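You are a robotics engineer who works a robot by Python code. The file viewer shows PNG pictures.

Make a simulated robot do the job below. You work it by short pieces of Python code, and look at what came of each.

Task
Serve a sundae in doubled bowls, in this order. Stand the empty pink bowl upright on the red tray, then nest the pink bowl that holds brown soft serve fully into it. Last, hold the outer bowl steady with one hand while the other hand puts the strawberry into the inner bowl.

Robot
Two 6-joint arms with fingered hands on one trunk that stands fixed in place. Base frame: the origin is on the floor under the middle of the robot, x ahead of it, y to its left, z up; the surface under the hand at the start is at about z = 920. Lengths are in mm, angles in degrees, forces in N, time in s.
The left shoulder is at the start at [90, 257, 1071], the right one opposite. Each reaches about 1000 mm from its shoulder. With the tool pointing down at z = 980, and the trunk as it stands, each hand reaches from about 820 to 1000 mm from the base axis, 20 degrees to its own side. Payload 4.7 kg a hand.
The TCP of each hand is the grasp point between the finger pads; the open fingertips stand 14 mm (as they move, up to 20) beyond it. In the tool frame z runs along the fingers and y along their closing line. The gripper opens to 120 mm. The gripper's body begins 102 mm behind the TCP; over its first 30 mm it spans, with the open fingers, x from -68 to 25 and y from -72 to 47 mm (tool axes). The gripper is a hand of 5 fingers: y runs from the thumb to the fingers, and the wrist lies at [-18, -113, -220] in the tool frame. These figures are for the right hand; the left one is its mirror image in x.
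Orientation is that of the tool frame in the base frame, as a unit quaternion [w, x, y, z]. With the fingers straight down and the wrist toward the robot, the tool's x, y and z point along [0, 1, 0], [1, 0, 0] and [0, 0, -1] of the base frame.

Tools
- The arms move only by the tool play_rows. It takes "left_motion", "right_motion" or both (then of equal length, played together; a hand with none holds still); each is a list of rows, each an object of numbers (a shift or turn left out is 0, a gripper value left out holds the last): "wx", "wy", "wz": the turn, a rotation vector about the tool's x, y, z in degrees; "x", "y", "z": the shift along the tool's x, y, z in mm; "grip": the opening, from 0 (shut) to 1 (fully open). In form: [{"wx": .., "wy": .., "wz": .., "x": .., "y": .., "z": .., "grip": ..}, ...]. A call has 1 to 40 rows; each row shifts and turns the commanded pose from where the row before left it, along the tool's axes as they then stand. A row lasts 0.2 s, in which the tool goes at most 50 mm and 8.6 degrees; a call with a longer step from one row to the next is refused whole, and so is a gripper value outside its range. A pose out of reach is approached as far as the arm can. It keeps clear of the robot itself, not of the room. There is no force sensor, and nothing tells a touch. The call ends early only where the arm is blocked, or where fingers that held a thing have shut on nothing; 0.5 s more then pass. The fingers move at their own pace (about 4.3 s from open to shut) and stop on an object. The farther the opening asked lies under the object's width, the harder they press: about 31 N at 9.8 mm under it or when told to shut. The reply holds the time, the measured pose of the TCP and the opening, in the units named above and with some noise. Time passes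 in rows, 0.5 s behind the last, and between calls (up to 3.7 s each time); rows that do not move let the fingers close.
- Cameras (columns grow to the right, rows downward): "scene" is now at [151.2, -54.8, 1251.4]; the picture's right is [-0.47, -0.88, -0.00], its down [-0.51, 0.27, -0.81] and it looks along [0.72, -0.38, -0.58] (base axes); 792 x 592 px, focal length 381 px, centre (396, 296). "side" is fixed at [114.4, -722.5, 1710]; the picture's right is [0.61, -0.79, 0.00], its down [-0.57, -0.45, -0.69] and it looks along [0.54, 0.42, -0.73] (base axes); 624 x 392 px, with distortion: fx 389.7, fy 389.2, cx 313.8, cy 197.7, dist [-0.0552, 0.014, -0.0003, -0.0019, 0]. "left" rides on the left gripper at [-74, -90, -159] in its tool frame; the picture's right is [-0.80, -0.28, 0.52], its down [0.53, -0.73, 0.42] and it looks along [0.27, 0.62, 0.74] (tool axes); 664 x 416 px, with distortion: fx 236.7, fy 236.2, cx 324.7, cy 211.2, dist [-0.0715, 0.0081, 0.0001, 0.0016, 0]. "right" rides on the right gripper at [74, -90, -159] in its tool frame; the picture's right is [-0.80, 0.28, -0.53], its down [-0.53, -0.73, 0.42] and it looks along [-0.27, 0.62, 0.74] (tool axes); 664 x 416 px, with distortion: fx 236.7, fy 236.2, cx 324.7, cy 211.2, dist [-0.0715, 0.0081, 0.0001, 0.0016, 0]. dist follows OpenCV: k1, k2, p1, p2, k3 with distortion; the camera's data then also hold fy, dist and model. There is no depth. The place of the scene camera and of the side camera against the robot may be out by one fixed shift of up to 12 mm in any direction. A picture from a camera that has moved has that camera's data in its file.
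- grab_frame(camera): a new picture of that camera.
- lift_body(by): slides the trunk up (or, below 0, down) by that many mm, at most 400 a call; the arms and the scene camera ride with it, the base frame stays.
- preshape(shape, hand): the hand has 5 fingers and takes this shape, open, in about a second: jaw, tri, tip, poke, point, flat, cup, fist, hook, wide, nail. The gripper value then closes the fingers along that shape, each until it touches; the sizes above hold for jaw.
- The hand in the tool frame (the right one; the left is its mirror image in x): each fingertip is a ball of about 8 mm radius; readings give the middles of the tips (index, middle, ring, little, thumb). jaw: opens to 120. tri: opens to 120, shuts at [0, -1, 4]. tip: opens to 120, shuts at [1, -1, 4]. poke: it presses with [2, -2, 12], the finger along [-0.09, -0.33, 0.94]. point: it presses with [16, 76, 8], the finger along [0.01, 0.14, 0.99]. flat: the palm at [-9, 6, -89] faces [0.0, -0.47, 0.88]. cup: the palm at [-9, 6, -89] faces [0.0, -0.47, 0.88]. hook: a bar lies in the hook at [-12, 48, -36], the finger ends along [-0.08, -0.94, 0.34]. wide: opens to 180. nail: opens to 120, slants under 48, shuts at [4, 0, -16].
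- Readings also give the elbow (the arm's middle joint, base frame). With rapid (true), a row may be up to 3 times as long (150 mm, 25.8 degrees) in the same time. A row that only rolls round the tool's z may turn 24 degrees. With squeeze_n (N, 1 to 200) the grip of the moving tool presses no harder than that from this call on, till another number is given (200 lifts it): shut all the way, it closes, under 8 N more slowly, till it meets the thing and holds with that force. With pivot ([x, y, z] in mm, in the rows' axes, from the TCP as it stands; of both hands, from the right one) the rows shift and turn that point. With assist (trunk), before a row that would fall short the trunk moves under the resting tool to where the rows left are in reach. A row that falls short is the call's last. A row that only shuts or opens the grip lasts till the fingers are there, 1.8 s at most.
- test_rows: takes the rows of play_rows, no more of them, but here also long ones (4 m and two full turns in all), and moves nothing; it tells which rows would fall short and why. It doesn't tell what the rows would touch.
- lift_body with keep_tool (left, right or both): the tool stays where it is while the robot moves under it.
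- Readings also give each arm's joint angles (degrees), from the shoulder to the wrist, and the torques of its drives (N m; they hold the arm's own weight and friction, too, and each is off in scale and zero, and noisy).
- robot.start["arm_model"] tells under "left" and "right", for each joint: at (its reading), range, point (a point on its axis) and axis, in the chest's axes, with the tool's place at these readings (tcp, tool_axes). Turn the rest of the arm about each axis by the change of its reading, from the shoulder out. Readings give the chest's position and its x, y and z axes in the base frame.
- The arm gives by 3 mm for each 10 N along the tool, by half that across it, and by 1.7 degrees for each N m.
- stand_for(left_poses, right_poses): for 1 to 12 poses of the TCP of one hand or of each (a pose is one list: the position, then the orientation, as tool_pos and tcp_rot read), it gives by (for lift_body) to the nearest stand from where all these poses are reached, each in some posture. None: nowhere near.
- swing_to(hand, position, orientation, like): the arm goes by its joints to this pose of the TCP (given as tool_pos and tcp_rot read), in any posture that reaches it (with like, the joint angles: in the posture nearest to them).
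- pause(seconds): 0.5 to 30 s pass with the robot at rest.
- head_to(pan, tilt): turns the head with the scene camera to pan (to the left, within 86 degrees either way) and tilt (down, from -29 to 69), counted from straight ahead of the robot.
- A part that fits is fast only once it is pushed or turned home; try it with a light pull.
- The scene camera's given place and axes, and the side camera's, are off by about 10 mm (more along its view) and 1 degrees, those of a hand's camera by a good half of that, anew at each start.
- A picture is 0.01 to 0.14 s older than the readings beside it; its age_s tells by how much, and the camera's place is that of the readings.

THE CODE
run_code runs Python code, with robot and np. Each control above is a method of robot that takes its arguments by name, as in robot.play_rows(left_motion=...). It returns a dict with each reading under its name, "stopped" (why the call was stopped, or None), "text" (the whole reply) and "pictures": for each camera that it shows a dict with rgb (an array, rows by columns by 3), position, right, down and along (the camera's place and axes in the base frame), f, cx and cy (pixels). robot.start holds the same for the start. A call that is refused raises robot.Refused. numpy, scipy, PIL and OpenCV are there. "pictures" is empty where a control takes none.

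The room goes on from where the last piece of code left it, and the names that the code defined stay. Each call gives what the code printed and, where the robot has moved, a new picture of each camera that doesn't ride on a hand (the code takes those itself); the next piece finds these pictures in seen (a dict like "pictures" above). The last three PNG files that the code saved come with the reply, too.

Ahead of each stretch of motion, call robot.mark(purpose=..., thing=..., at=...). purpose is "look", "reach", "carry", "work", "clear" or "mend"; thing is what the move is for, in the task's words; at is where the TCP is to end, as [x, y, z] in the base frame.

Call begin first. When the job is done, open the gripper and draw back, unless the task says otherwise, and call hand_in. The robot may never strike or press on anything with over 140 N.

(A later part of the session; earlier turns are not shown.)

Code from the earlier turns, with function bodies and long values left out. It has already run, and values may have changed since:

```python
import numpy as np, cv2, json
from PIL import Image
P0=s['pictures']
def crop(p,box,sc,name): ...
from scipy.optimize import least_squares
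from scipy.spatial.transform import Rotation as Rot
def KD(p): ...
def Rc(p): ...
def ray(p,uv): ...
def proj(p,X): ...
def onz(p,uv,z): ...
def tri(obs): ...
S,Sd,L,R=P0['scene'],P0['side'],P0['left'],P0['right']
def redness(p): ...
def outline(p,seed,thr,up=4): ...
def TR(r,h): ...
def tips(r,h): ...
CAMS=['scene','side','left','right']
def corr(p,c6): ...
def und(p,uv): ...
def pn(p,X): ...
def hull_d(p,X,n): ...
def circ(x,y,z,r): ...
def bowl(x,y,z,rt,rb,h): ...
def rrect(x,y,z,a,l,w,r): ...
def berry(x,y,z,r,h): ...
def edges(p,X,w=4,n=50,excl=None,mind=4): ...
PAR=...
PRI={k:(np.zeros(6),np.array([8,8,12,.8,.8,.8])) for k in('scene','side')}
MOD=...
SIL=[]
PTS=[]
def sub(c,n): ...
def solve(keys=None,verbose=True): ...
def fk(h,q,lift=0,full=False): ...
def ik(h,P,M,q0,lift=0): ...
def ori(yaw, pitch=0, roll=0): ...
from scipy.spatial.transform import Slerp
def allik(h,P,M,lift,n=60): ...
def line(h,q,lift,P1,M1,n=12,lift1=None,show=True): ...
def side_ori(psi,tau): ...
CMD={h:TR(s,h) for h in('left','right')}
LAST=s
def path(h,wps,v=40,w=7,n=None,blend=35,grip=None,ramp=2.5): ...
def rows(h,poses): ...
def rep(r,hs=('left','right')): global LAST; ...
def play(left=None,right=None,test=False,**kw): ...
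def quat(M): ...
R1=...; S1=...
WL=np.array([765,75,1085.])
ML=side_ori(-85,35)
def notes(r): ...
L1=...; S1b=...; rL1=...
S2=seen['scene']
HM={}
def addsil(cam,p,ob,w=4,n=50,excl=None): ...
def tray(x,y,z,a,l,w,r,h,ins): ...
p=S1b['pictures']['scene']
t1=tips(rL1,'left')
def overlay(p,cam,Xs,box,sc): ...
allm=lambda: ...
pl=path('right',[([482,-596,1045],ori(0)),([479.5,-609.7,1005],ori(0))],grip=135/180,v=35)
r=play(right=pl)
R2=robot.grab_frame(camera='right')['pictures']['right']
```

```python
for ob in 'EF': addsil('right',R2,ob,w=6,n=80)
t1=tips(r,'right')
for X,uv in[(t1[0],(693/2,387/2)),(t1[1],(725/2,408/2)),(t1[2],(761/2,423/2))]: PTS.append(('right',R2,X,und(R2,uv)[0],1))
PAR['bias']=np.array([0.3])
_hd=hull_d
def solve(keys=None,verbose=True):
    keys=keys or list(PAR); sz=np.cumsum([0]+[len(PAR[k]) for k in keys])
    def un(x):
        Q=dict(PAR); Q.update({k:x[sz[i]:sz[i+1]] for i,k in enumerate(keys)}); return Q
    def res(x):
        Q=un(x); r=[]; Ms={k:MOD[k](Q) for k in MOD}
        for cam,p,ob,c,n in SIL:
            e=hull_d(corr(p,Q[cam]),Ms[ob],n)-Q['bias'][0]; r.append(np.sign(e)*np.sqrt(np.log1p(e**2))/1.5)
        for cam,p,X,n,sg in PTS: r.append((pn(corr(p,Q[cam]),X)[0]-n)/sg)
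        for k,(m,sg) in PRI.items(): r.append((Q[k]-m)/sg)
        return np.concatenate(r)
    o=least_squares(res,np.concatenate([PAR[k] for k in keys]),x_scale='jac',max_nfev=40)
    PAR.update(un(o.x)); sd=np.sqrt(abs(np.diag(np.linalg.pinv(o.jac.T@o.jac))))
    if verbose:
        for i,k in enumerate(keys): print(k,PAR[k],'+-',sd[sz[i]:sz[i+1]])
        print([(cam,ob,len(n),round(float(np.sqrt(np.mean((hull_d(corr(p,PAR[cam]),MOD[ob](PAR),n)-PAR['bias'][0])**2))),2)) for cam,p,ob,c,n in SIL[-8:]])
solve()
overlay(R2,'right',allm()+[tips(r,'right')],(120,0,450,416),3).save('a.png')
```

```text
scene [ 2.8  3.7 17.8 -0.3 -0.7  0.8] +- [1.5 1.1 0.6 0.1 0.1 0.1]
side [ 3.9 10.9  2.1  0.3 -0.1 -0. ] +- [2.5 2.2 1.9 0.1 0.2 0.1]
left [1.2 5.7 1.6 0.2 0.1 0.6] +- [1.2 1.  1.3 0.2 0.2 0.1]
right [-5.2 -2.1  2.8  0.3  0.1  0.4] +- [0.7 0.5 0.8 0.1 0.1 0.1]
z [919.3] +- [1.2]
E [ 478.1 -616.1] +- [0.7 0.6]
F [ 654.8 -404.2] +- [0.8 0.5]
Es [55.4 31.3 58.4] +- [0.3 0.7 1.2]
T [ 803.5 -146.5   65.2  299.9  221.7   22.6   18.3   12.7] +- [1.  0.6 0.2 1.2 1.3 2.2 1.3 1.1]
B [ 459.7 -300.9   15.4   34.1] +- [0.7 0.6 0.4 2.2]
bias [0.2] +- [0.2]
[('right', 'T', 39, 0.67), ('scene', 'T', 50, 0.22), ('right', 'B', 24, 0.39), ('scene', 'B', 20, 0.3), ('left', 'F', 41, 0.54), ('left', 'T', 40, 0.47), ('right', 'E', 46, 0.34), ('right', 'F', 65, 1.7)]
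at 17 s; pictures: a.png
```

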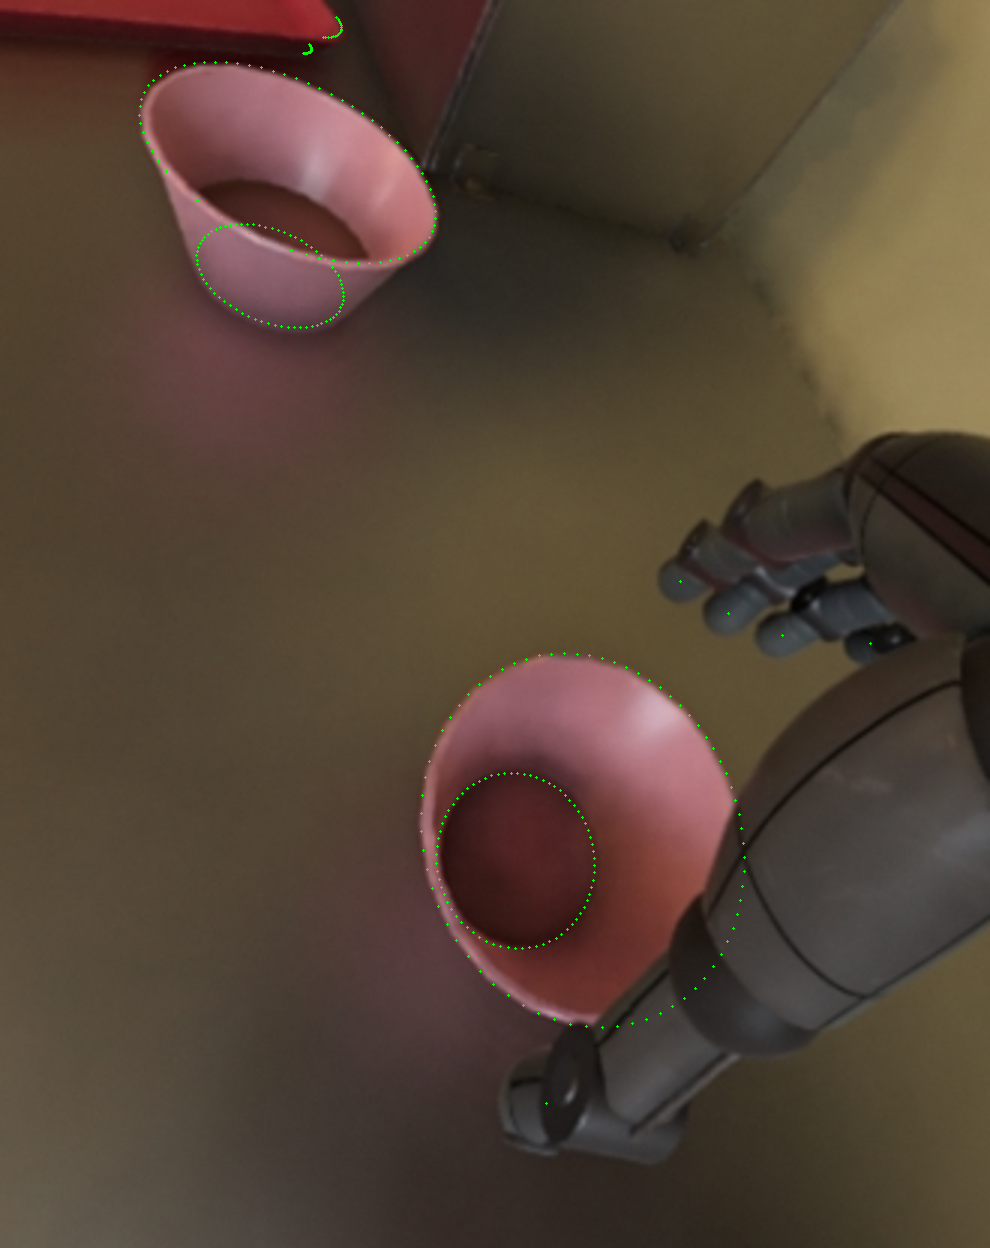

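```python
def sync(h): CMD[h]=(TR(LAST,h)[0],CMD[h][1])
def hold(pl,g,n=1): return pl+[(pl[-1][0],pl[-1][1],g)]*n
sync('right')
G=[478.4,-611,971.5]
robot.mark(purpose='reach',thing='empty pink bowl',at=G)
r=play(right=hold(path('right',[(G,ori(0))],v=15,ramp=1.5),0.0),squeeze_n=8); notes(r); rG=r
R3=robot.grab_frame(camera='right')['pictures']['right']
overlay(R3,'right',allm()+[tips(r,'right')],(220,130,460,416),4).save('a.png')
overlay(robot.grab_frame(camera='scene')['pictures']['scene'],'scene',allm()+[tips(r,'right')],(490,330,640,450),6).save('b.png')
```

```text
t 20.5 stopped None chest [4.1, -2.5, 1400.4]
right [ 479.6 -611.6  968.7] off [ 1.2 -0.6 -2.8] rot [ 0.1  0.1 -0.2] w 96.2 
  q [-12.1, 67.2, 0.0, 105.9, 56.4, -48.6, 14.9] tq [7.56, 22.41, -0.19, 4.32, -0.24, 1.3, 0.01] 
  tips [[6.7, 54.6, 5.6], [-13.3, 53.3, 5.6], [-32.0, 49.8, -0.2], [-51.1, 51.8, -14.9], [-0.1, -58.3, 4.2]]
[]
at 21 s; pictures: scene, side, a.png, b.png
```

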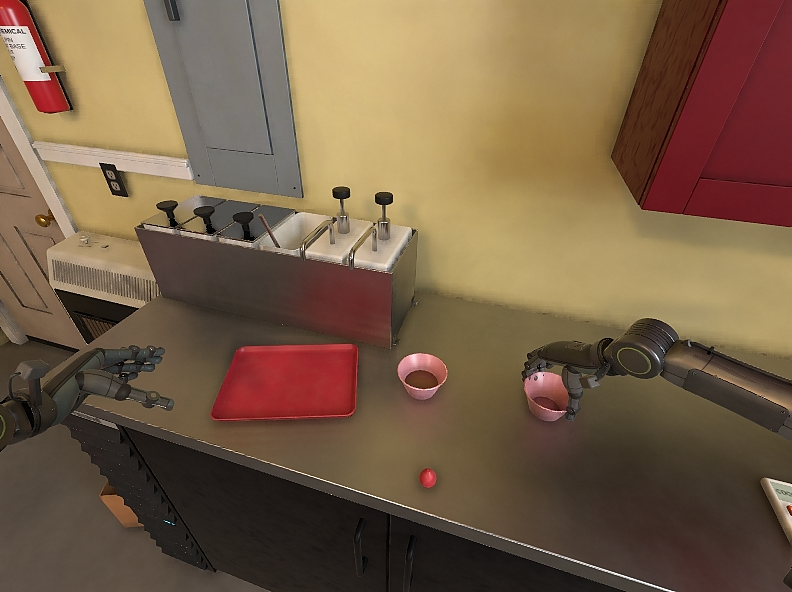

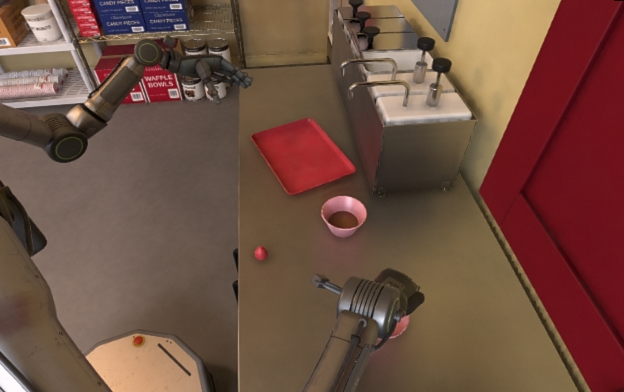

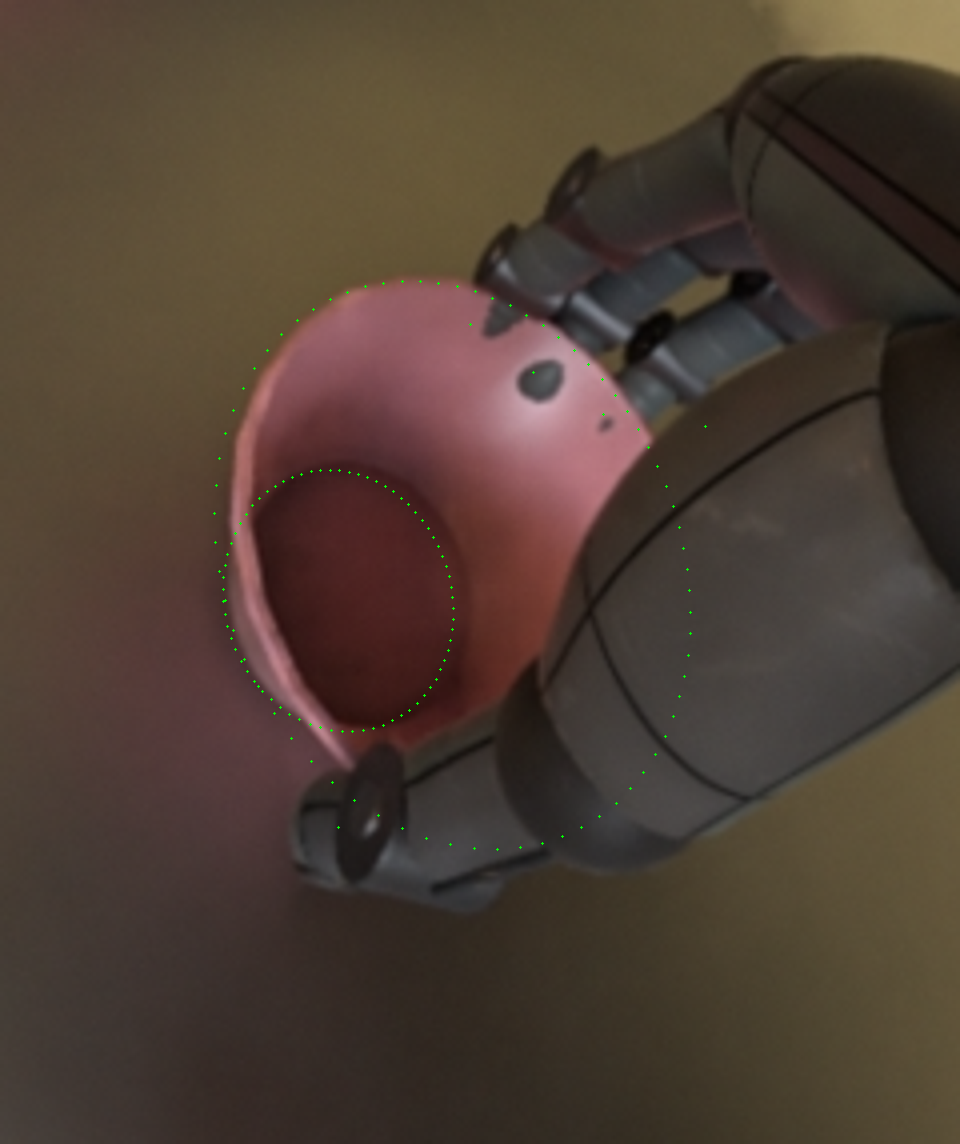

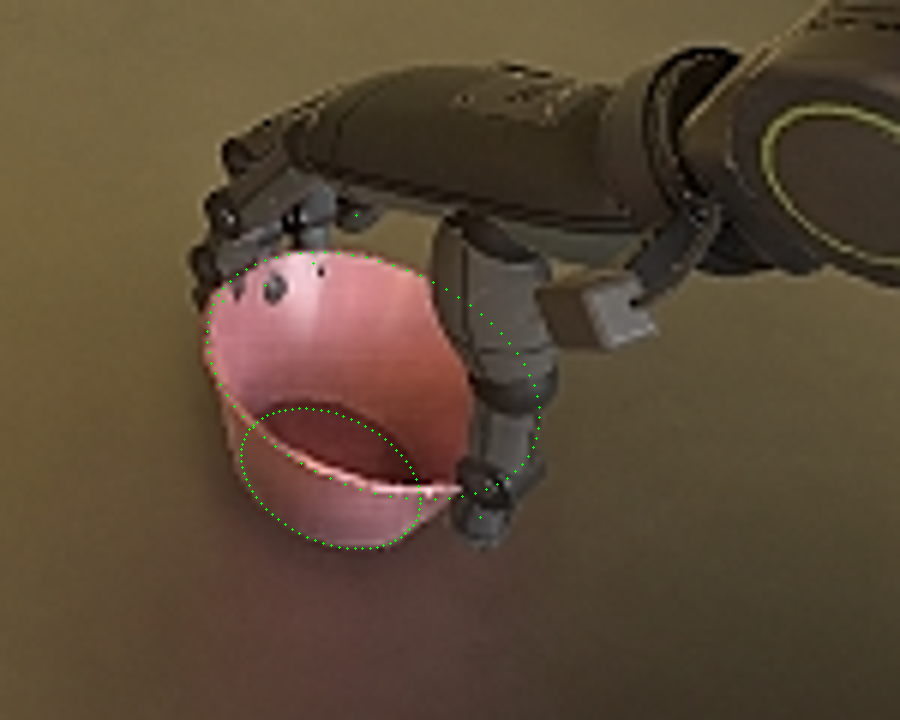

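```python
CMD['right']=(np.array([479.9,-611.1,969.8]),ori(0))
def bowl5(b):  # rim centre xyz, tilt about x,y (deg)
    rt,rb,h=PAR['Es']; X=bowl(0,0,-h,rt,rb,h); return X@Rot.from_rotvec(np.radians([b[3],b[4],0])).as_matrix().T+b[:3]
def fitbowl(views,b0,it=2,w=6,prior=None):
    b=np.array(b0,float)
    for k in range(it):
        E_=[]
        for cam,p,ex in views:
            pc=corr(p,PAR[cam]); c=edges(pc,bowl5(b),w=(w if cam in HM else 3) if k==0 else 3,n=90 if cam in HM else 50,excl=ex)
            if len(c)>3: E_.append((pc,und(p,c)))
        f=lambda x:np.concatenate([hull_d(pc,bowl5(x),n)-.2 for pc,n in E_]+([] if prior is None else [(x-b0)/prior]))
        o=least_squares(f,b,loss='cauchy',f_scale=.7); b=o.x
    print('bowl',b,'base',bowl5(b)[72:].mean(0),'zmin',bowl5(b)[:,2].min().round(1),'n',[len(n) for _,n in E_],'med',np.median(abs(o.fun)).round(2)); return b
def grab(c): return robot.grab_frame(camera=c)['pictures'][c]
S3=grab('scene'); R3=grab('right'); D3=grab('side')
exR=lambda q:(q[0]-305)*0.72+(q[1]-312)*0.69>0
b=fitbowl([('right',R3,exR),('scene',S3,lambda q:q[0]>560 and q[1]<414),('side',D3,lambda q:q[0]<393 or q[1]<319)],[479,-617,979,2,2],it=3)
overlay(R3,'right',[bowl5(b)],(220,130,460,416),4).save('a.png'); overlay(S3,'scene',[bowl5(b)],(490,330,640,450),6).save('b.png')
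```

```text
bowl [ 481.5 -618.2  976.9   -0.9    0.1] base [ 481.4 -619.1  918.5] zmin 918.0 n [46, 32, 8] med 0.31
at 21 s; pictures: a.png, b.png
```

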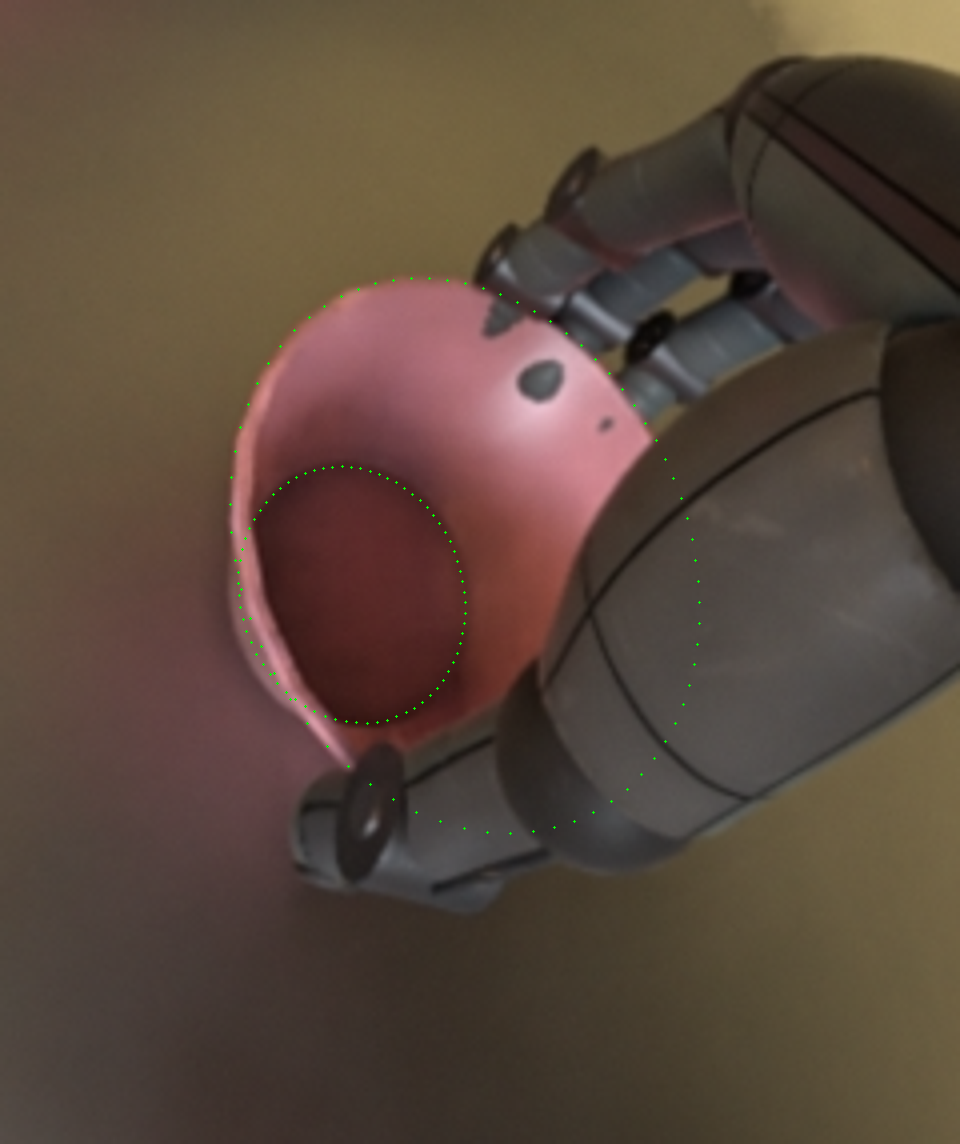

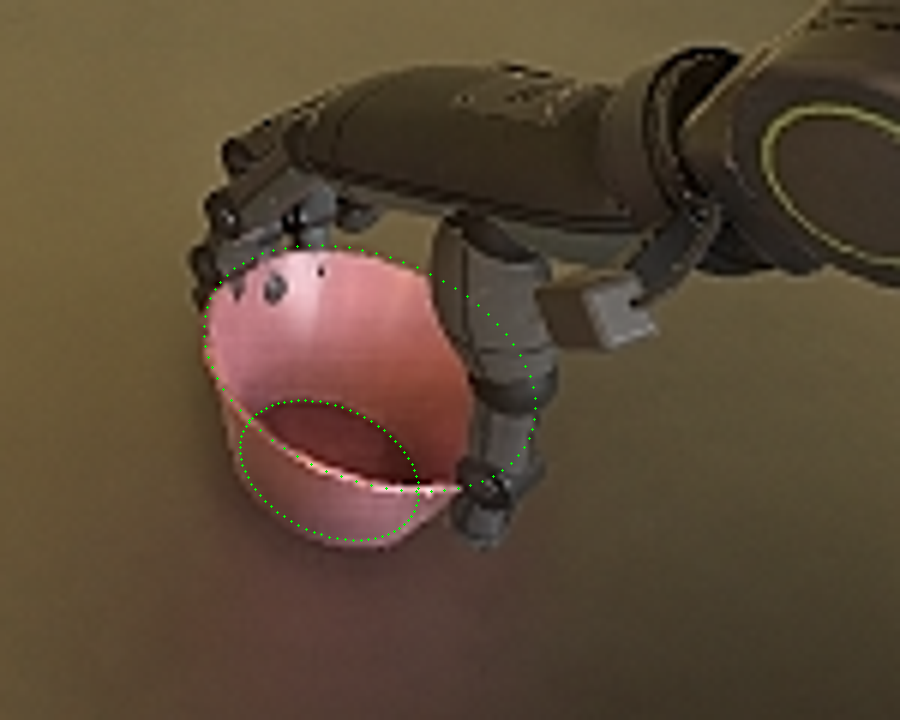

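```python
TP=np.array([785,-130,971.])
pl=path('right',[([486,-600,1040],ori(0)),([540,-515,1062],ori(0)),([690,-280,1062],ori(0)),([780,-138,1030],ori(0)),([785,-130,988],ori(0))],v=32,blend=35,ramp=3.5)
print(len(pl),[p[0].round().tolist() for p in pl][:8]); tt=robot.test_rows(right_motion=rows('right',pl))['text']; print(tt)
assert 'every row' in tt
robot.mark(purpose='carry',thing='empty pink bowl',at=TP.tolist())
r=play(right=pl); notes(r)
R4,S4,L4=grab('right'),grab('scene'),grab('left')
b4=b.copy(); b4[:3]+=TR(r,'right')[0]-TR(rG,'right')[0]
overlay(R4,'right',[bowl5(b4)],(180,100,500,416),3).save('a.png'); overlay(L4,'left',[bowl5(b4)],(330,160,600,400),4).save('b.png')
```

```text
25 [[480.0, -610.0, 974.0], [481.0, -608.0, 987.0], [483.0, -605.0, 1009.0], [489.0, -595.0, 1032.0], [502.0, -575.0, 1046.0], [518.0, -550.0, 1053.0], [534.0, -524.0, 1059.0], [551.0, -498.0, 1062.0]]
every row is in reach
right fingertips at the last pose, as now bent (base frame): [[841.0, -123.0, 983.0], [839.0, -143.0, 983.0], [836.0, -163.0, 988.0], [838.0, -181.0, 1003.0], [728.0, -130.0, 984.0]]
t 27.0 stopped None chest [6.8, 1.7, 1400.0]
right [ 786.6 -130.5  989.5] off [ 1.6 -0.5  1.5] rot [-0.1  0.1 -0.2] w 89.9 
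  q [40.5, -1.6, 0.0, 79.2, -5.3, -81.3, 12.1] tq [27.36, 1.87, -0.23, 10.05, -0.31, 1.39, 0.01] 
  tips [[7.2, 48.9, 6.0], [-13.4, 49.9, 3.4], [-32.1, 48.3, -0.7], [-51.2, 49.7, -15.0], [-1.1, -53.8, 4.3]]
[]
at 27 s; pictures: scene, side, a.png, b.png
```

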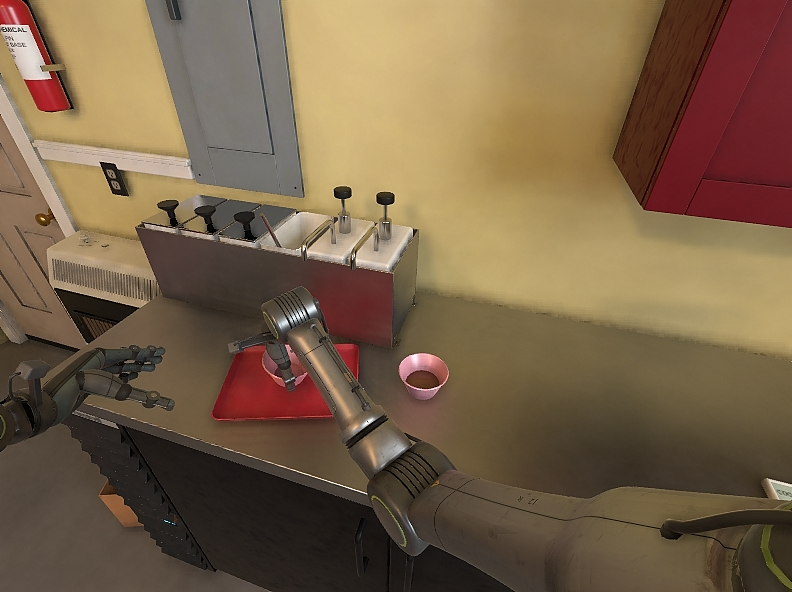

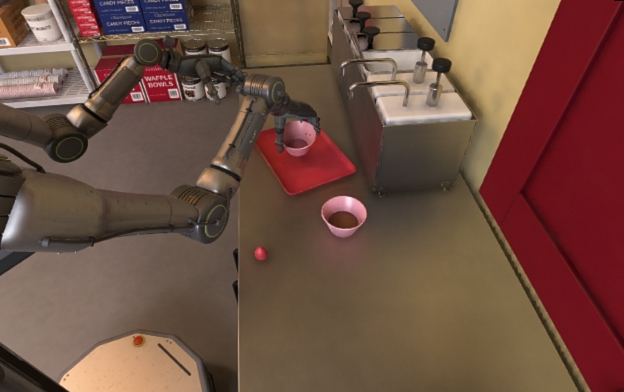

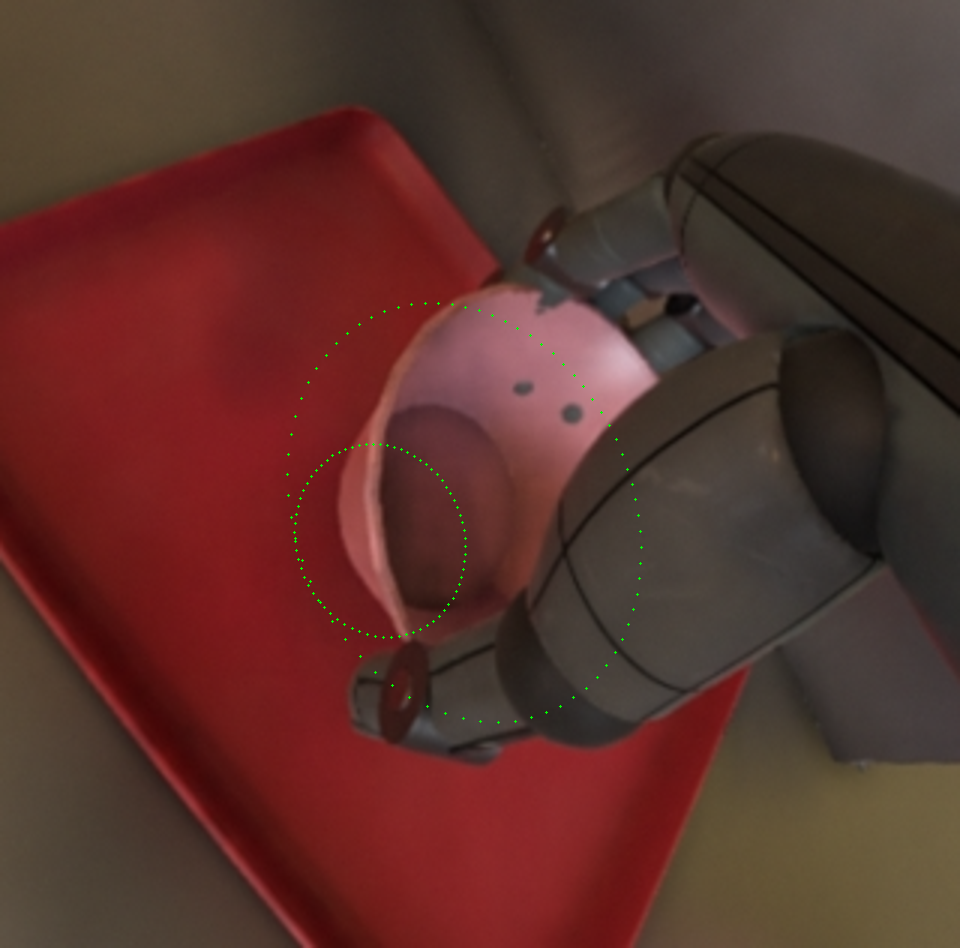

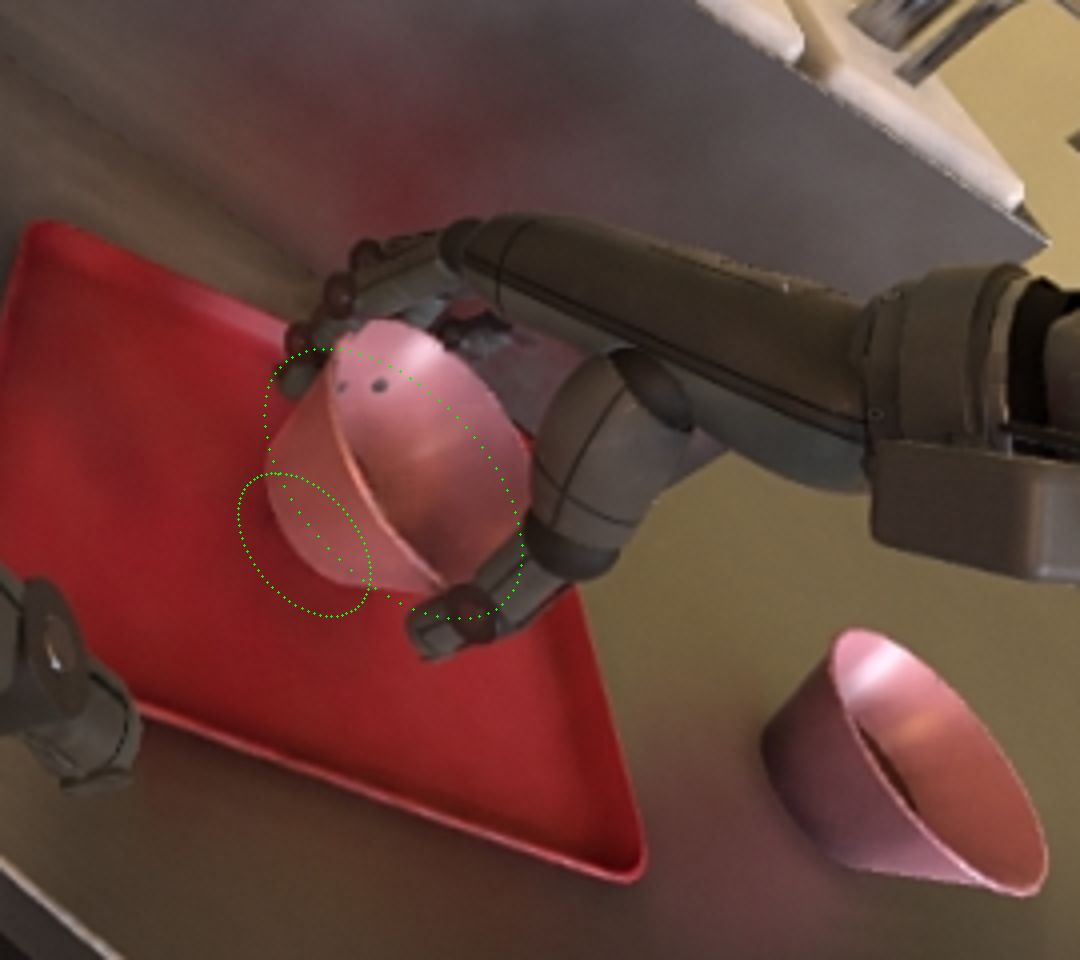

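```python
def cp(pts,box,sc): return np.array(pts,float).reshape(-1,2)/sc+box[:2]
def fitman(obs,b0,fix=None):
    O=[(corr(p,PAR[cam]),und(p,a),k) for cam,p,a,k in obs]
    def f(x):
        X=bowl5(x); return np.concatenate([hull_d(pc,X[:72] if k=='rim' else X,n) for pc,n,k in O]+([] if fix is None else [(x-b0)/fix]))
    o=least_squares(f,np.array(b0,float),loss='soft_l1',f_scale=.7); b=o.x
    print('bowl',b,'base',bowl5(b)[72:].mean(0),'zmin',bowl5(b)[:,2].min().round(1),'rms',np.sqrt(np.mean(o.fun**2)).round(2)); return b
b4=fitman([('right',R4,cp([(402,630),(385,570),(368,500),(368,450),(380,400),(405,350),(440,312),(480,289),(505,283),(600,313),(635,348),(657,380)],(180,100),3),'rim'),
 ('right',R4,cp([(340,500),(345,545),(345,465),(365,580)],(180,100),3),'sil'),
 ('left',L4,cp([(435,590),(390,545),(355,490),(332,430),(327,380),(335,345),(380,320),(430,335),(480,378),(520,438)],(330,160),4),'rim'),
 ('left',L4,cp([(267,460),(272,500),(295,545),(330,580),(350,588)],(330,160),4),'sil')],b4)
g=robot.grab_frame(camera='right'); print(g['text']); R5=g['pictures']['right']; L5=grab('left')
overlay(R5,'right',[bowl5(b4)],(180,100,500,416),3).save('a.png'); overlay(L5,'left',[bowl5(b4)],(330,160,600,400),4).save('b.png'); overlay(grab('side'),'side',[bowl5(b4)],(250,90,360,200),7).save('c.png')
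```

```text
bowl [ 789.6 -148.3 1012.6    6.4   -8.2] base [ 797.9 -141.7  955.1] zmin 949.5 rms 1.15
taken
at 27 s; pictures: a.png, b.png, c.png
```

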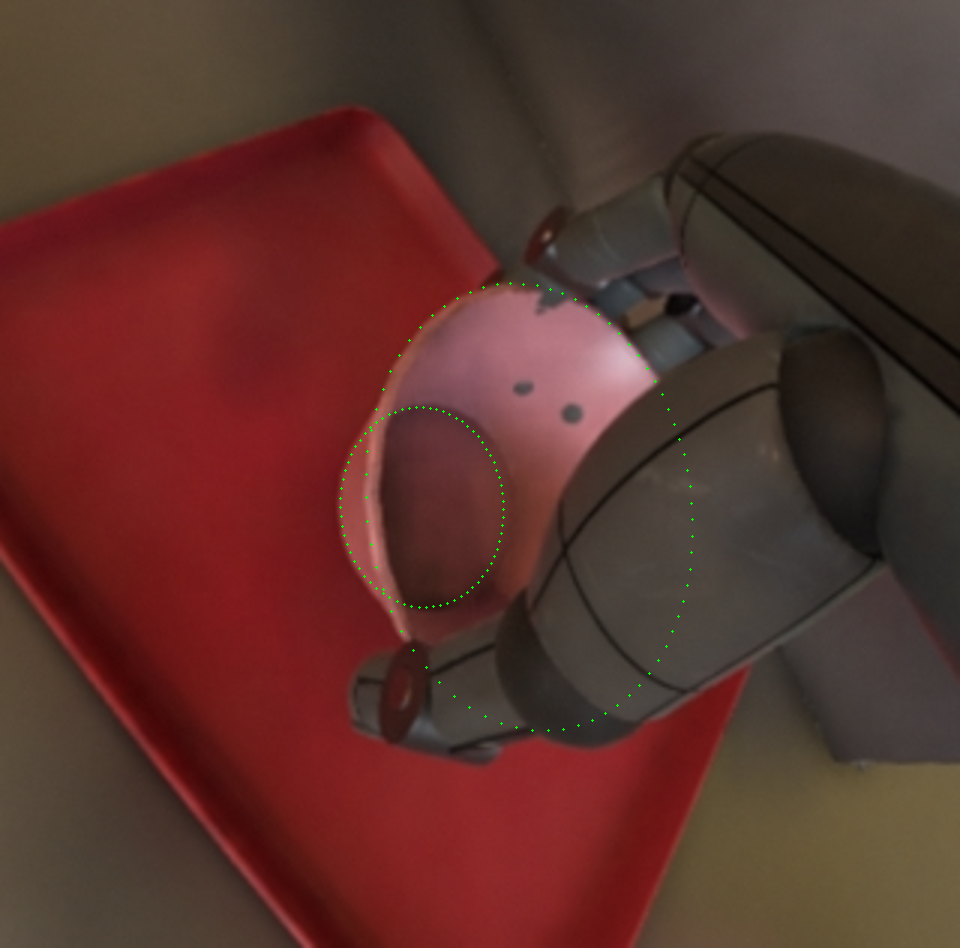

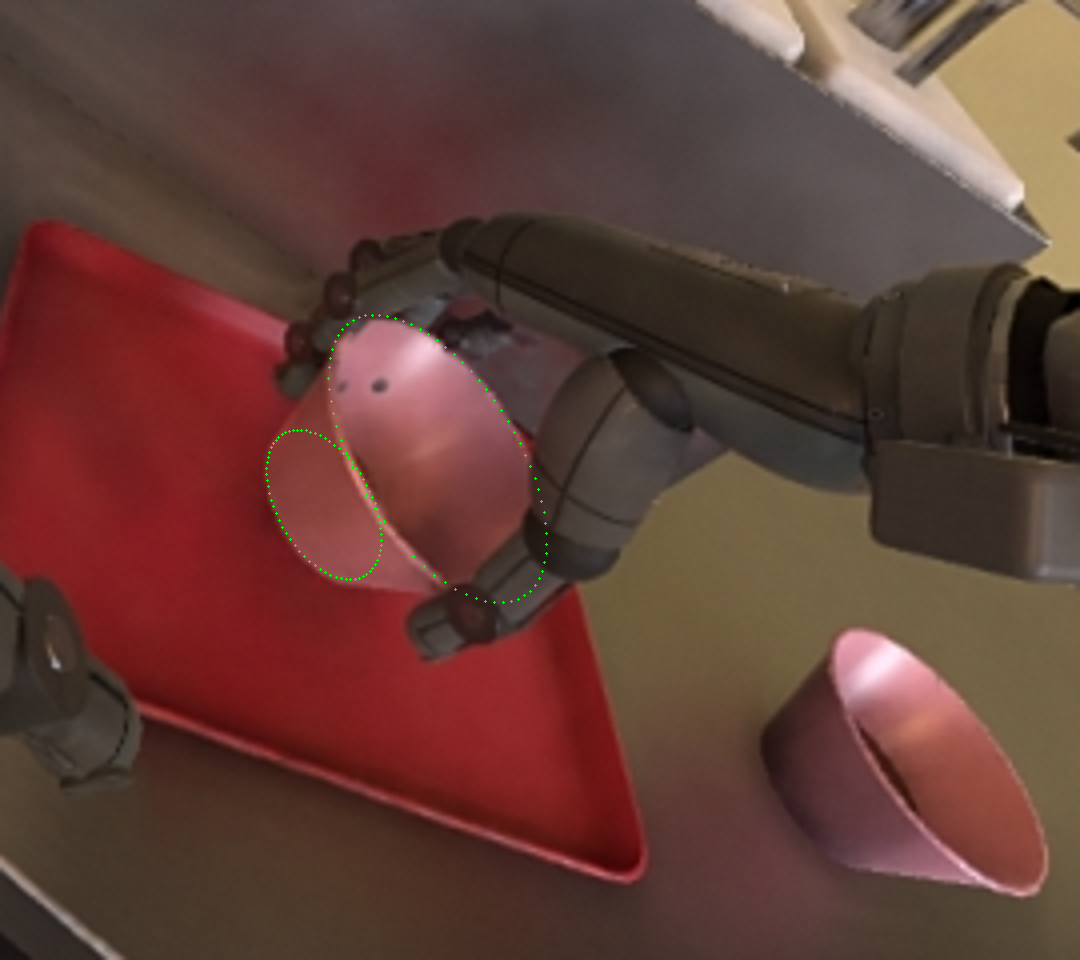

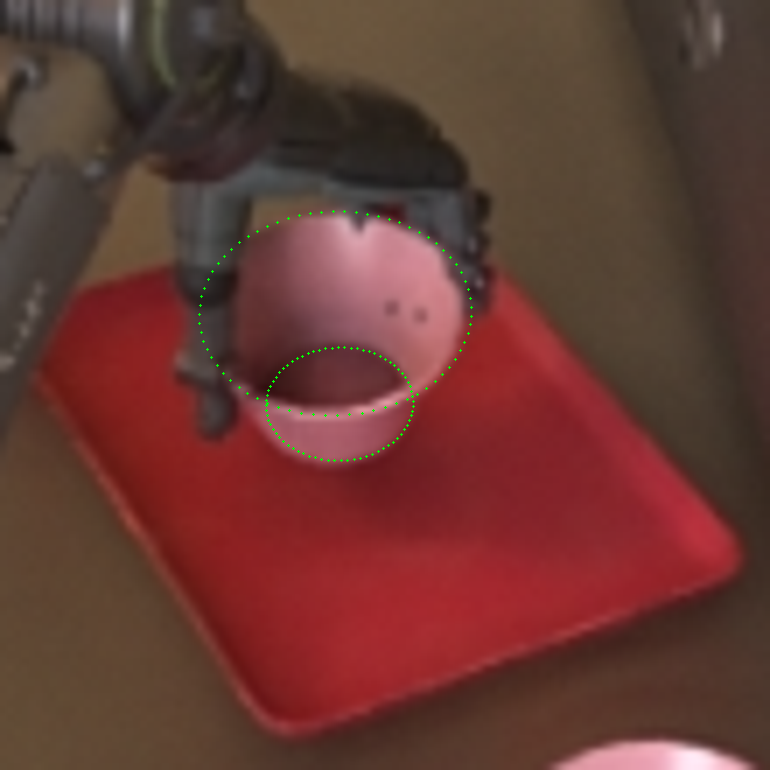

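```python
def place_pose(b,r,base):
    t,M=TR(r,'right'); Rb=Rot.from_rotvec(np.radians([b[3],b[4],0])).as_matrix(); c=bowl5(b)[72:].mean(0)
    return np.array(base)+Rb.T@(t-c), Rb.T@CMD['right'][1]
r4=LAST; P_,M_=place_pose(b4,r4,[790,-141,922]); print(P_)
P_=P_-[1,0,1]
robot.mark(purpose='carry',thing='empty pink bowl',at=P_.tolist())
r=play(right=path('right',[(P_,M_)],n=7,ramp=3)); notes(r)
R6,L6=grab('right'),grab('left'); b6=np.array([790,-141,922+58.4,0,0])
overlay(R6,'right',[bowl5(b6)],(180,100,500,416),3).save('a.png'); overlay(L6,'left',[bowl5(b6)],(360,220,500,360),7).save('b.png'); overlay(grab('side'),'side',[bowl5(b6)],(250,90,360,200),7).save('c.png')
```

```text
[ 783.6 -125.9  956.2]
t 28.8 stopped None chest [6.6, 1.9, 1400.1]
right [ 781.3 -126.2  956.5] off [-1.3 -0.3  1.3] rot [ 0.2 -0.  -0.2] w 91.1 
  q [44.6, -3.2, 0.0, 68.4, -10.1, -83.5, 11.5] tq [27.45, 1.08, -0.23, 9.01, -0.38, 0.95, 0.07] 
  tips [[7.2, 48.9, 6.0], [-13.4, 49.9, 3.4], [-32.1, 48.3, -0.7], [-51.2, 49.7, -15.0], [-0.6, -55.3, 4.0]]
[]
at 29 s; pictures: scene, side, a.png, b.png, c.png
```

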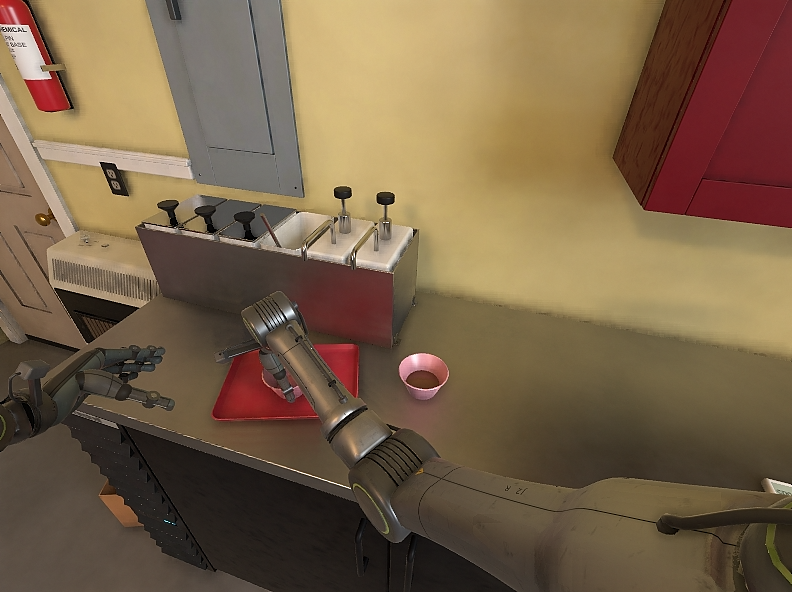

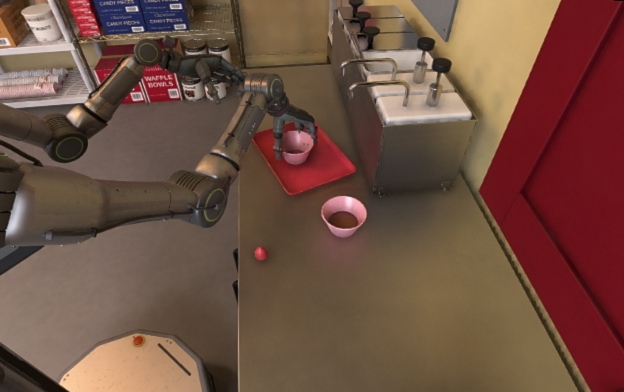

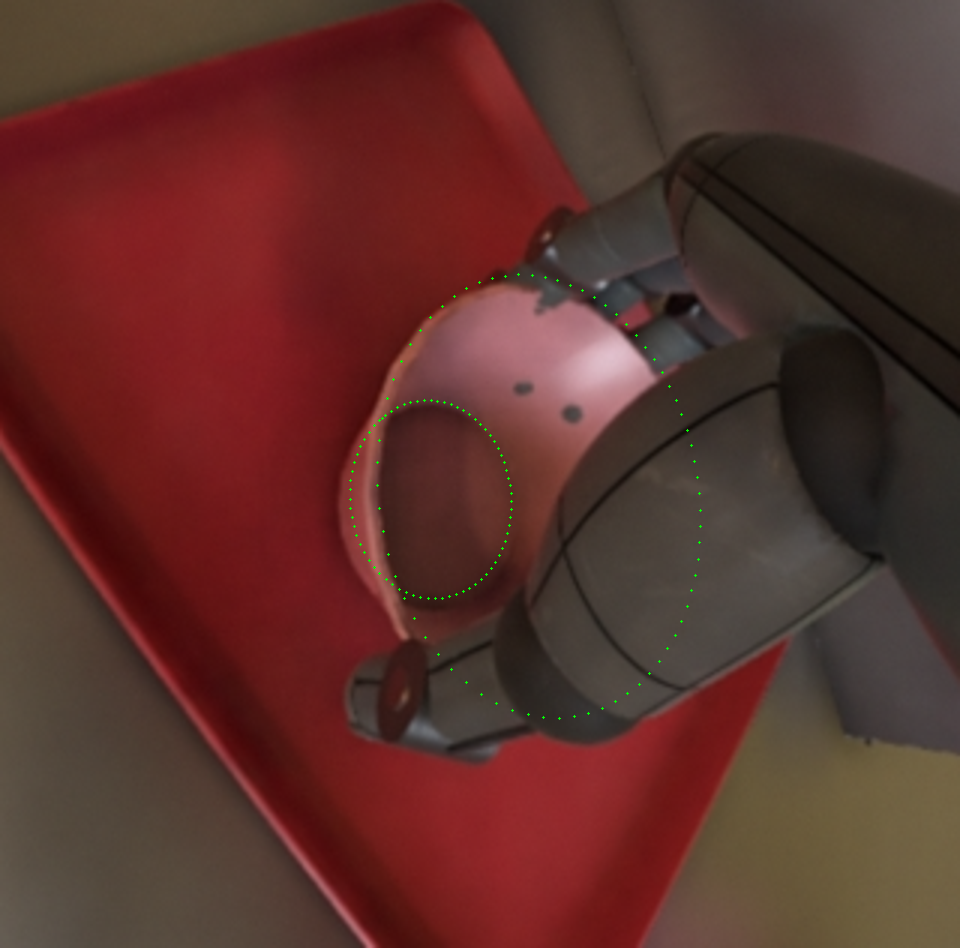

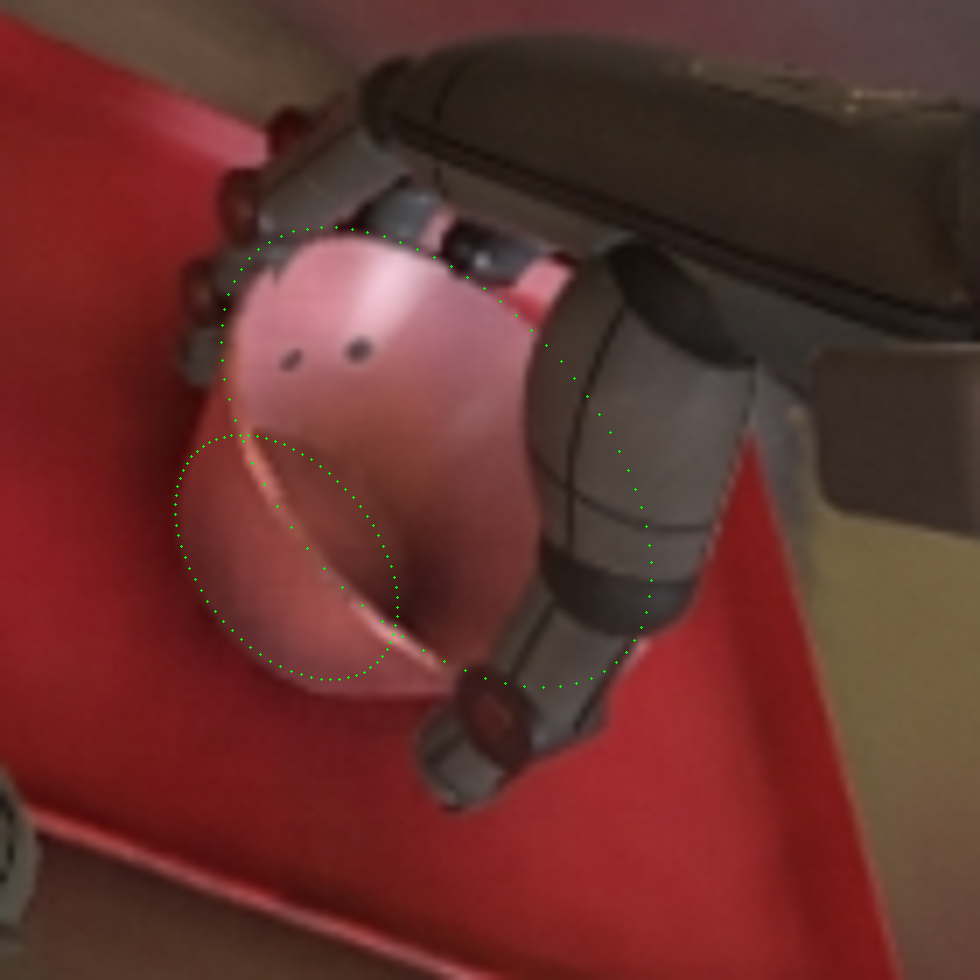

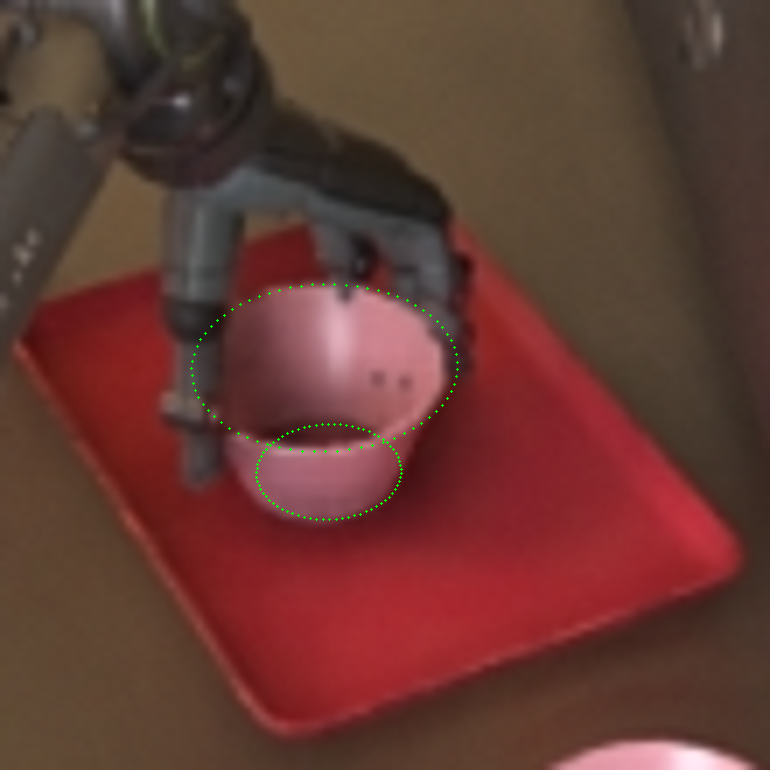

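```python
cS,cD,cL,cR=[corr(P0[c],PAR[c]) for c in CAMS]
print('corner',tri([(cS,(394,92)),(cD,(384,126)),(cL,(573,85)),(cR,(374.5,80.5))]),'spout',tri([(cS,(339,65)),(cD,(349,98)),(cL,(505,109)),(cR,(353,35))]))
robot.mark(purpose='clear',thing='empty pink bowl',at=[786,-130,1015])
r=play(right=[(CMD['right'][0],CMD['right'][1],138/180)])
assert r['right_width']>128
pl=path('right',[([786,-128,1005],ori(0,3,-2)@np.eye(3) if False else Slerp([0,1],Rot.from_matrix([M_,ori(0)]))(.6).as_matrix()),([765,-160,1028],ori(0)),([700,-245,1028],ori(0)),([660,-340,1022],ori(0)),([655.5,-401.5,1005],ori(0))],v=36,blend=25,ramp=3)
robot.mark(purpose='reach',thing='pink bowl with brown soft serve',at=[655.5,-401.5,974])
r=play(right=pl); notes(r)
R7,L7,S7,D7=grab('right'),grab('left'),grab('scene'),grab('side')
overlay(R7,'right',[MOD['F'](PAR),bowl5(b6),tips(r,'right')],(60,0,460,416),3).save('a.png'); overlay(L7,'left',[bowl5(b6)],(360,220,500,360),7).save('b.png'); overlay(S7,'scene',[bowl5(b6),MOD['T'](PAR)],(200,330,370,430),6).save('c.png')
```

```text
corner (array([ 803.7, -402.8, 1148.4]), [0.9, 1.3, 0.5, 1.0]) spout (array([ 796.5, -305.5, 1190.3]), [0.8, 0.7, 0.8, 0.8])
t 30.7 stopped None chest [6.8, 1.9, 1400.0]
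right [ 781.9 -126.1  955.3] off [-0.7 -0.2  0.1] rot [ 0.2 -0.  -0.2] w 138.3 
  q [44.5, -3.3, 0.0, 68.4, -10.1, -83.3, 11.6] tq [28.56, 1.63, -0.31, 9.96, -0.39, 1.07, 0.02] 
  tips [[6.9, 77.1, -2.5], [-13.0, 77.2, -1.4], [-33.4, 78.5, -4.4], [-51.1, 72.9, -26.2], [0.7, -77.8, -3.3]]
t 34.8 stopped None chest [6.5, -2.5, 1399.3]
right [ 657.1 -401.3 1006.1] off [1.6 0.2 1.1] rot [-0.2  0.2 -0.2] w 138.1 
  q [21.0, 31.6, 0.0, 105.2, 27.1, -86.7, 13.7] tq [20.44, 12.5, -0.22, 8.19, -0.43, 1.24, -0.01] 
  tips [[6.9, 77.1, -2.5], [-13.0, 77.2, -1.4], [-33.4, 78.5, -4.4], [-51.8, 72.9, -25.6], [1.2, -77.8, -3.6]]
[]
at 35 s; pictures: scene, side, a.png, b.png, c.png
```

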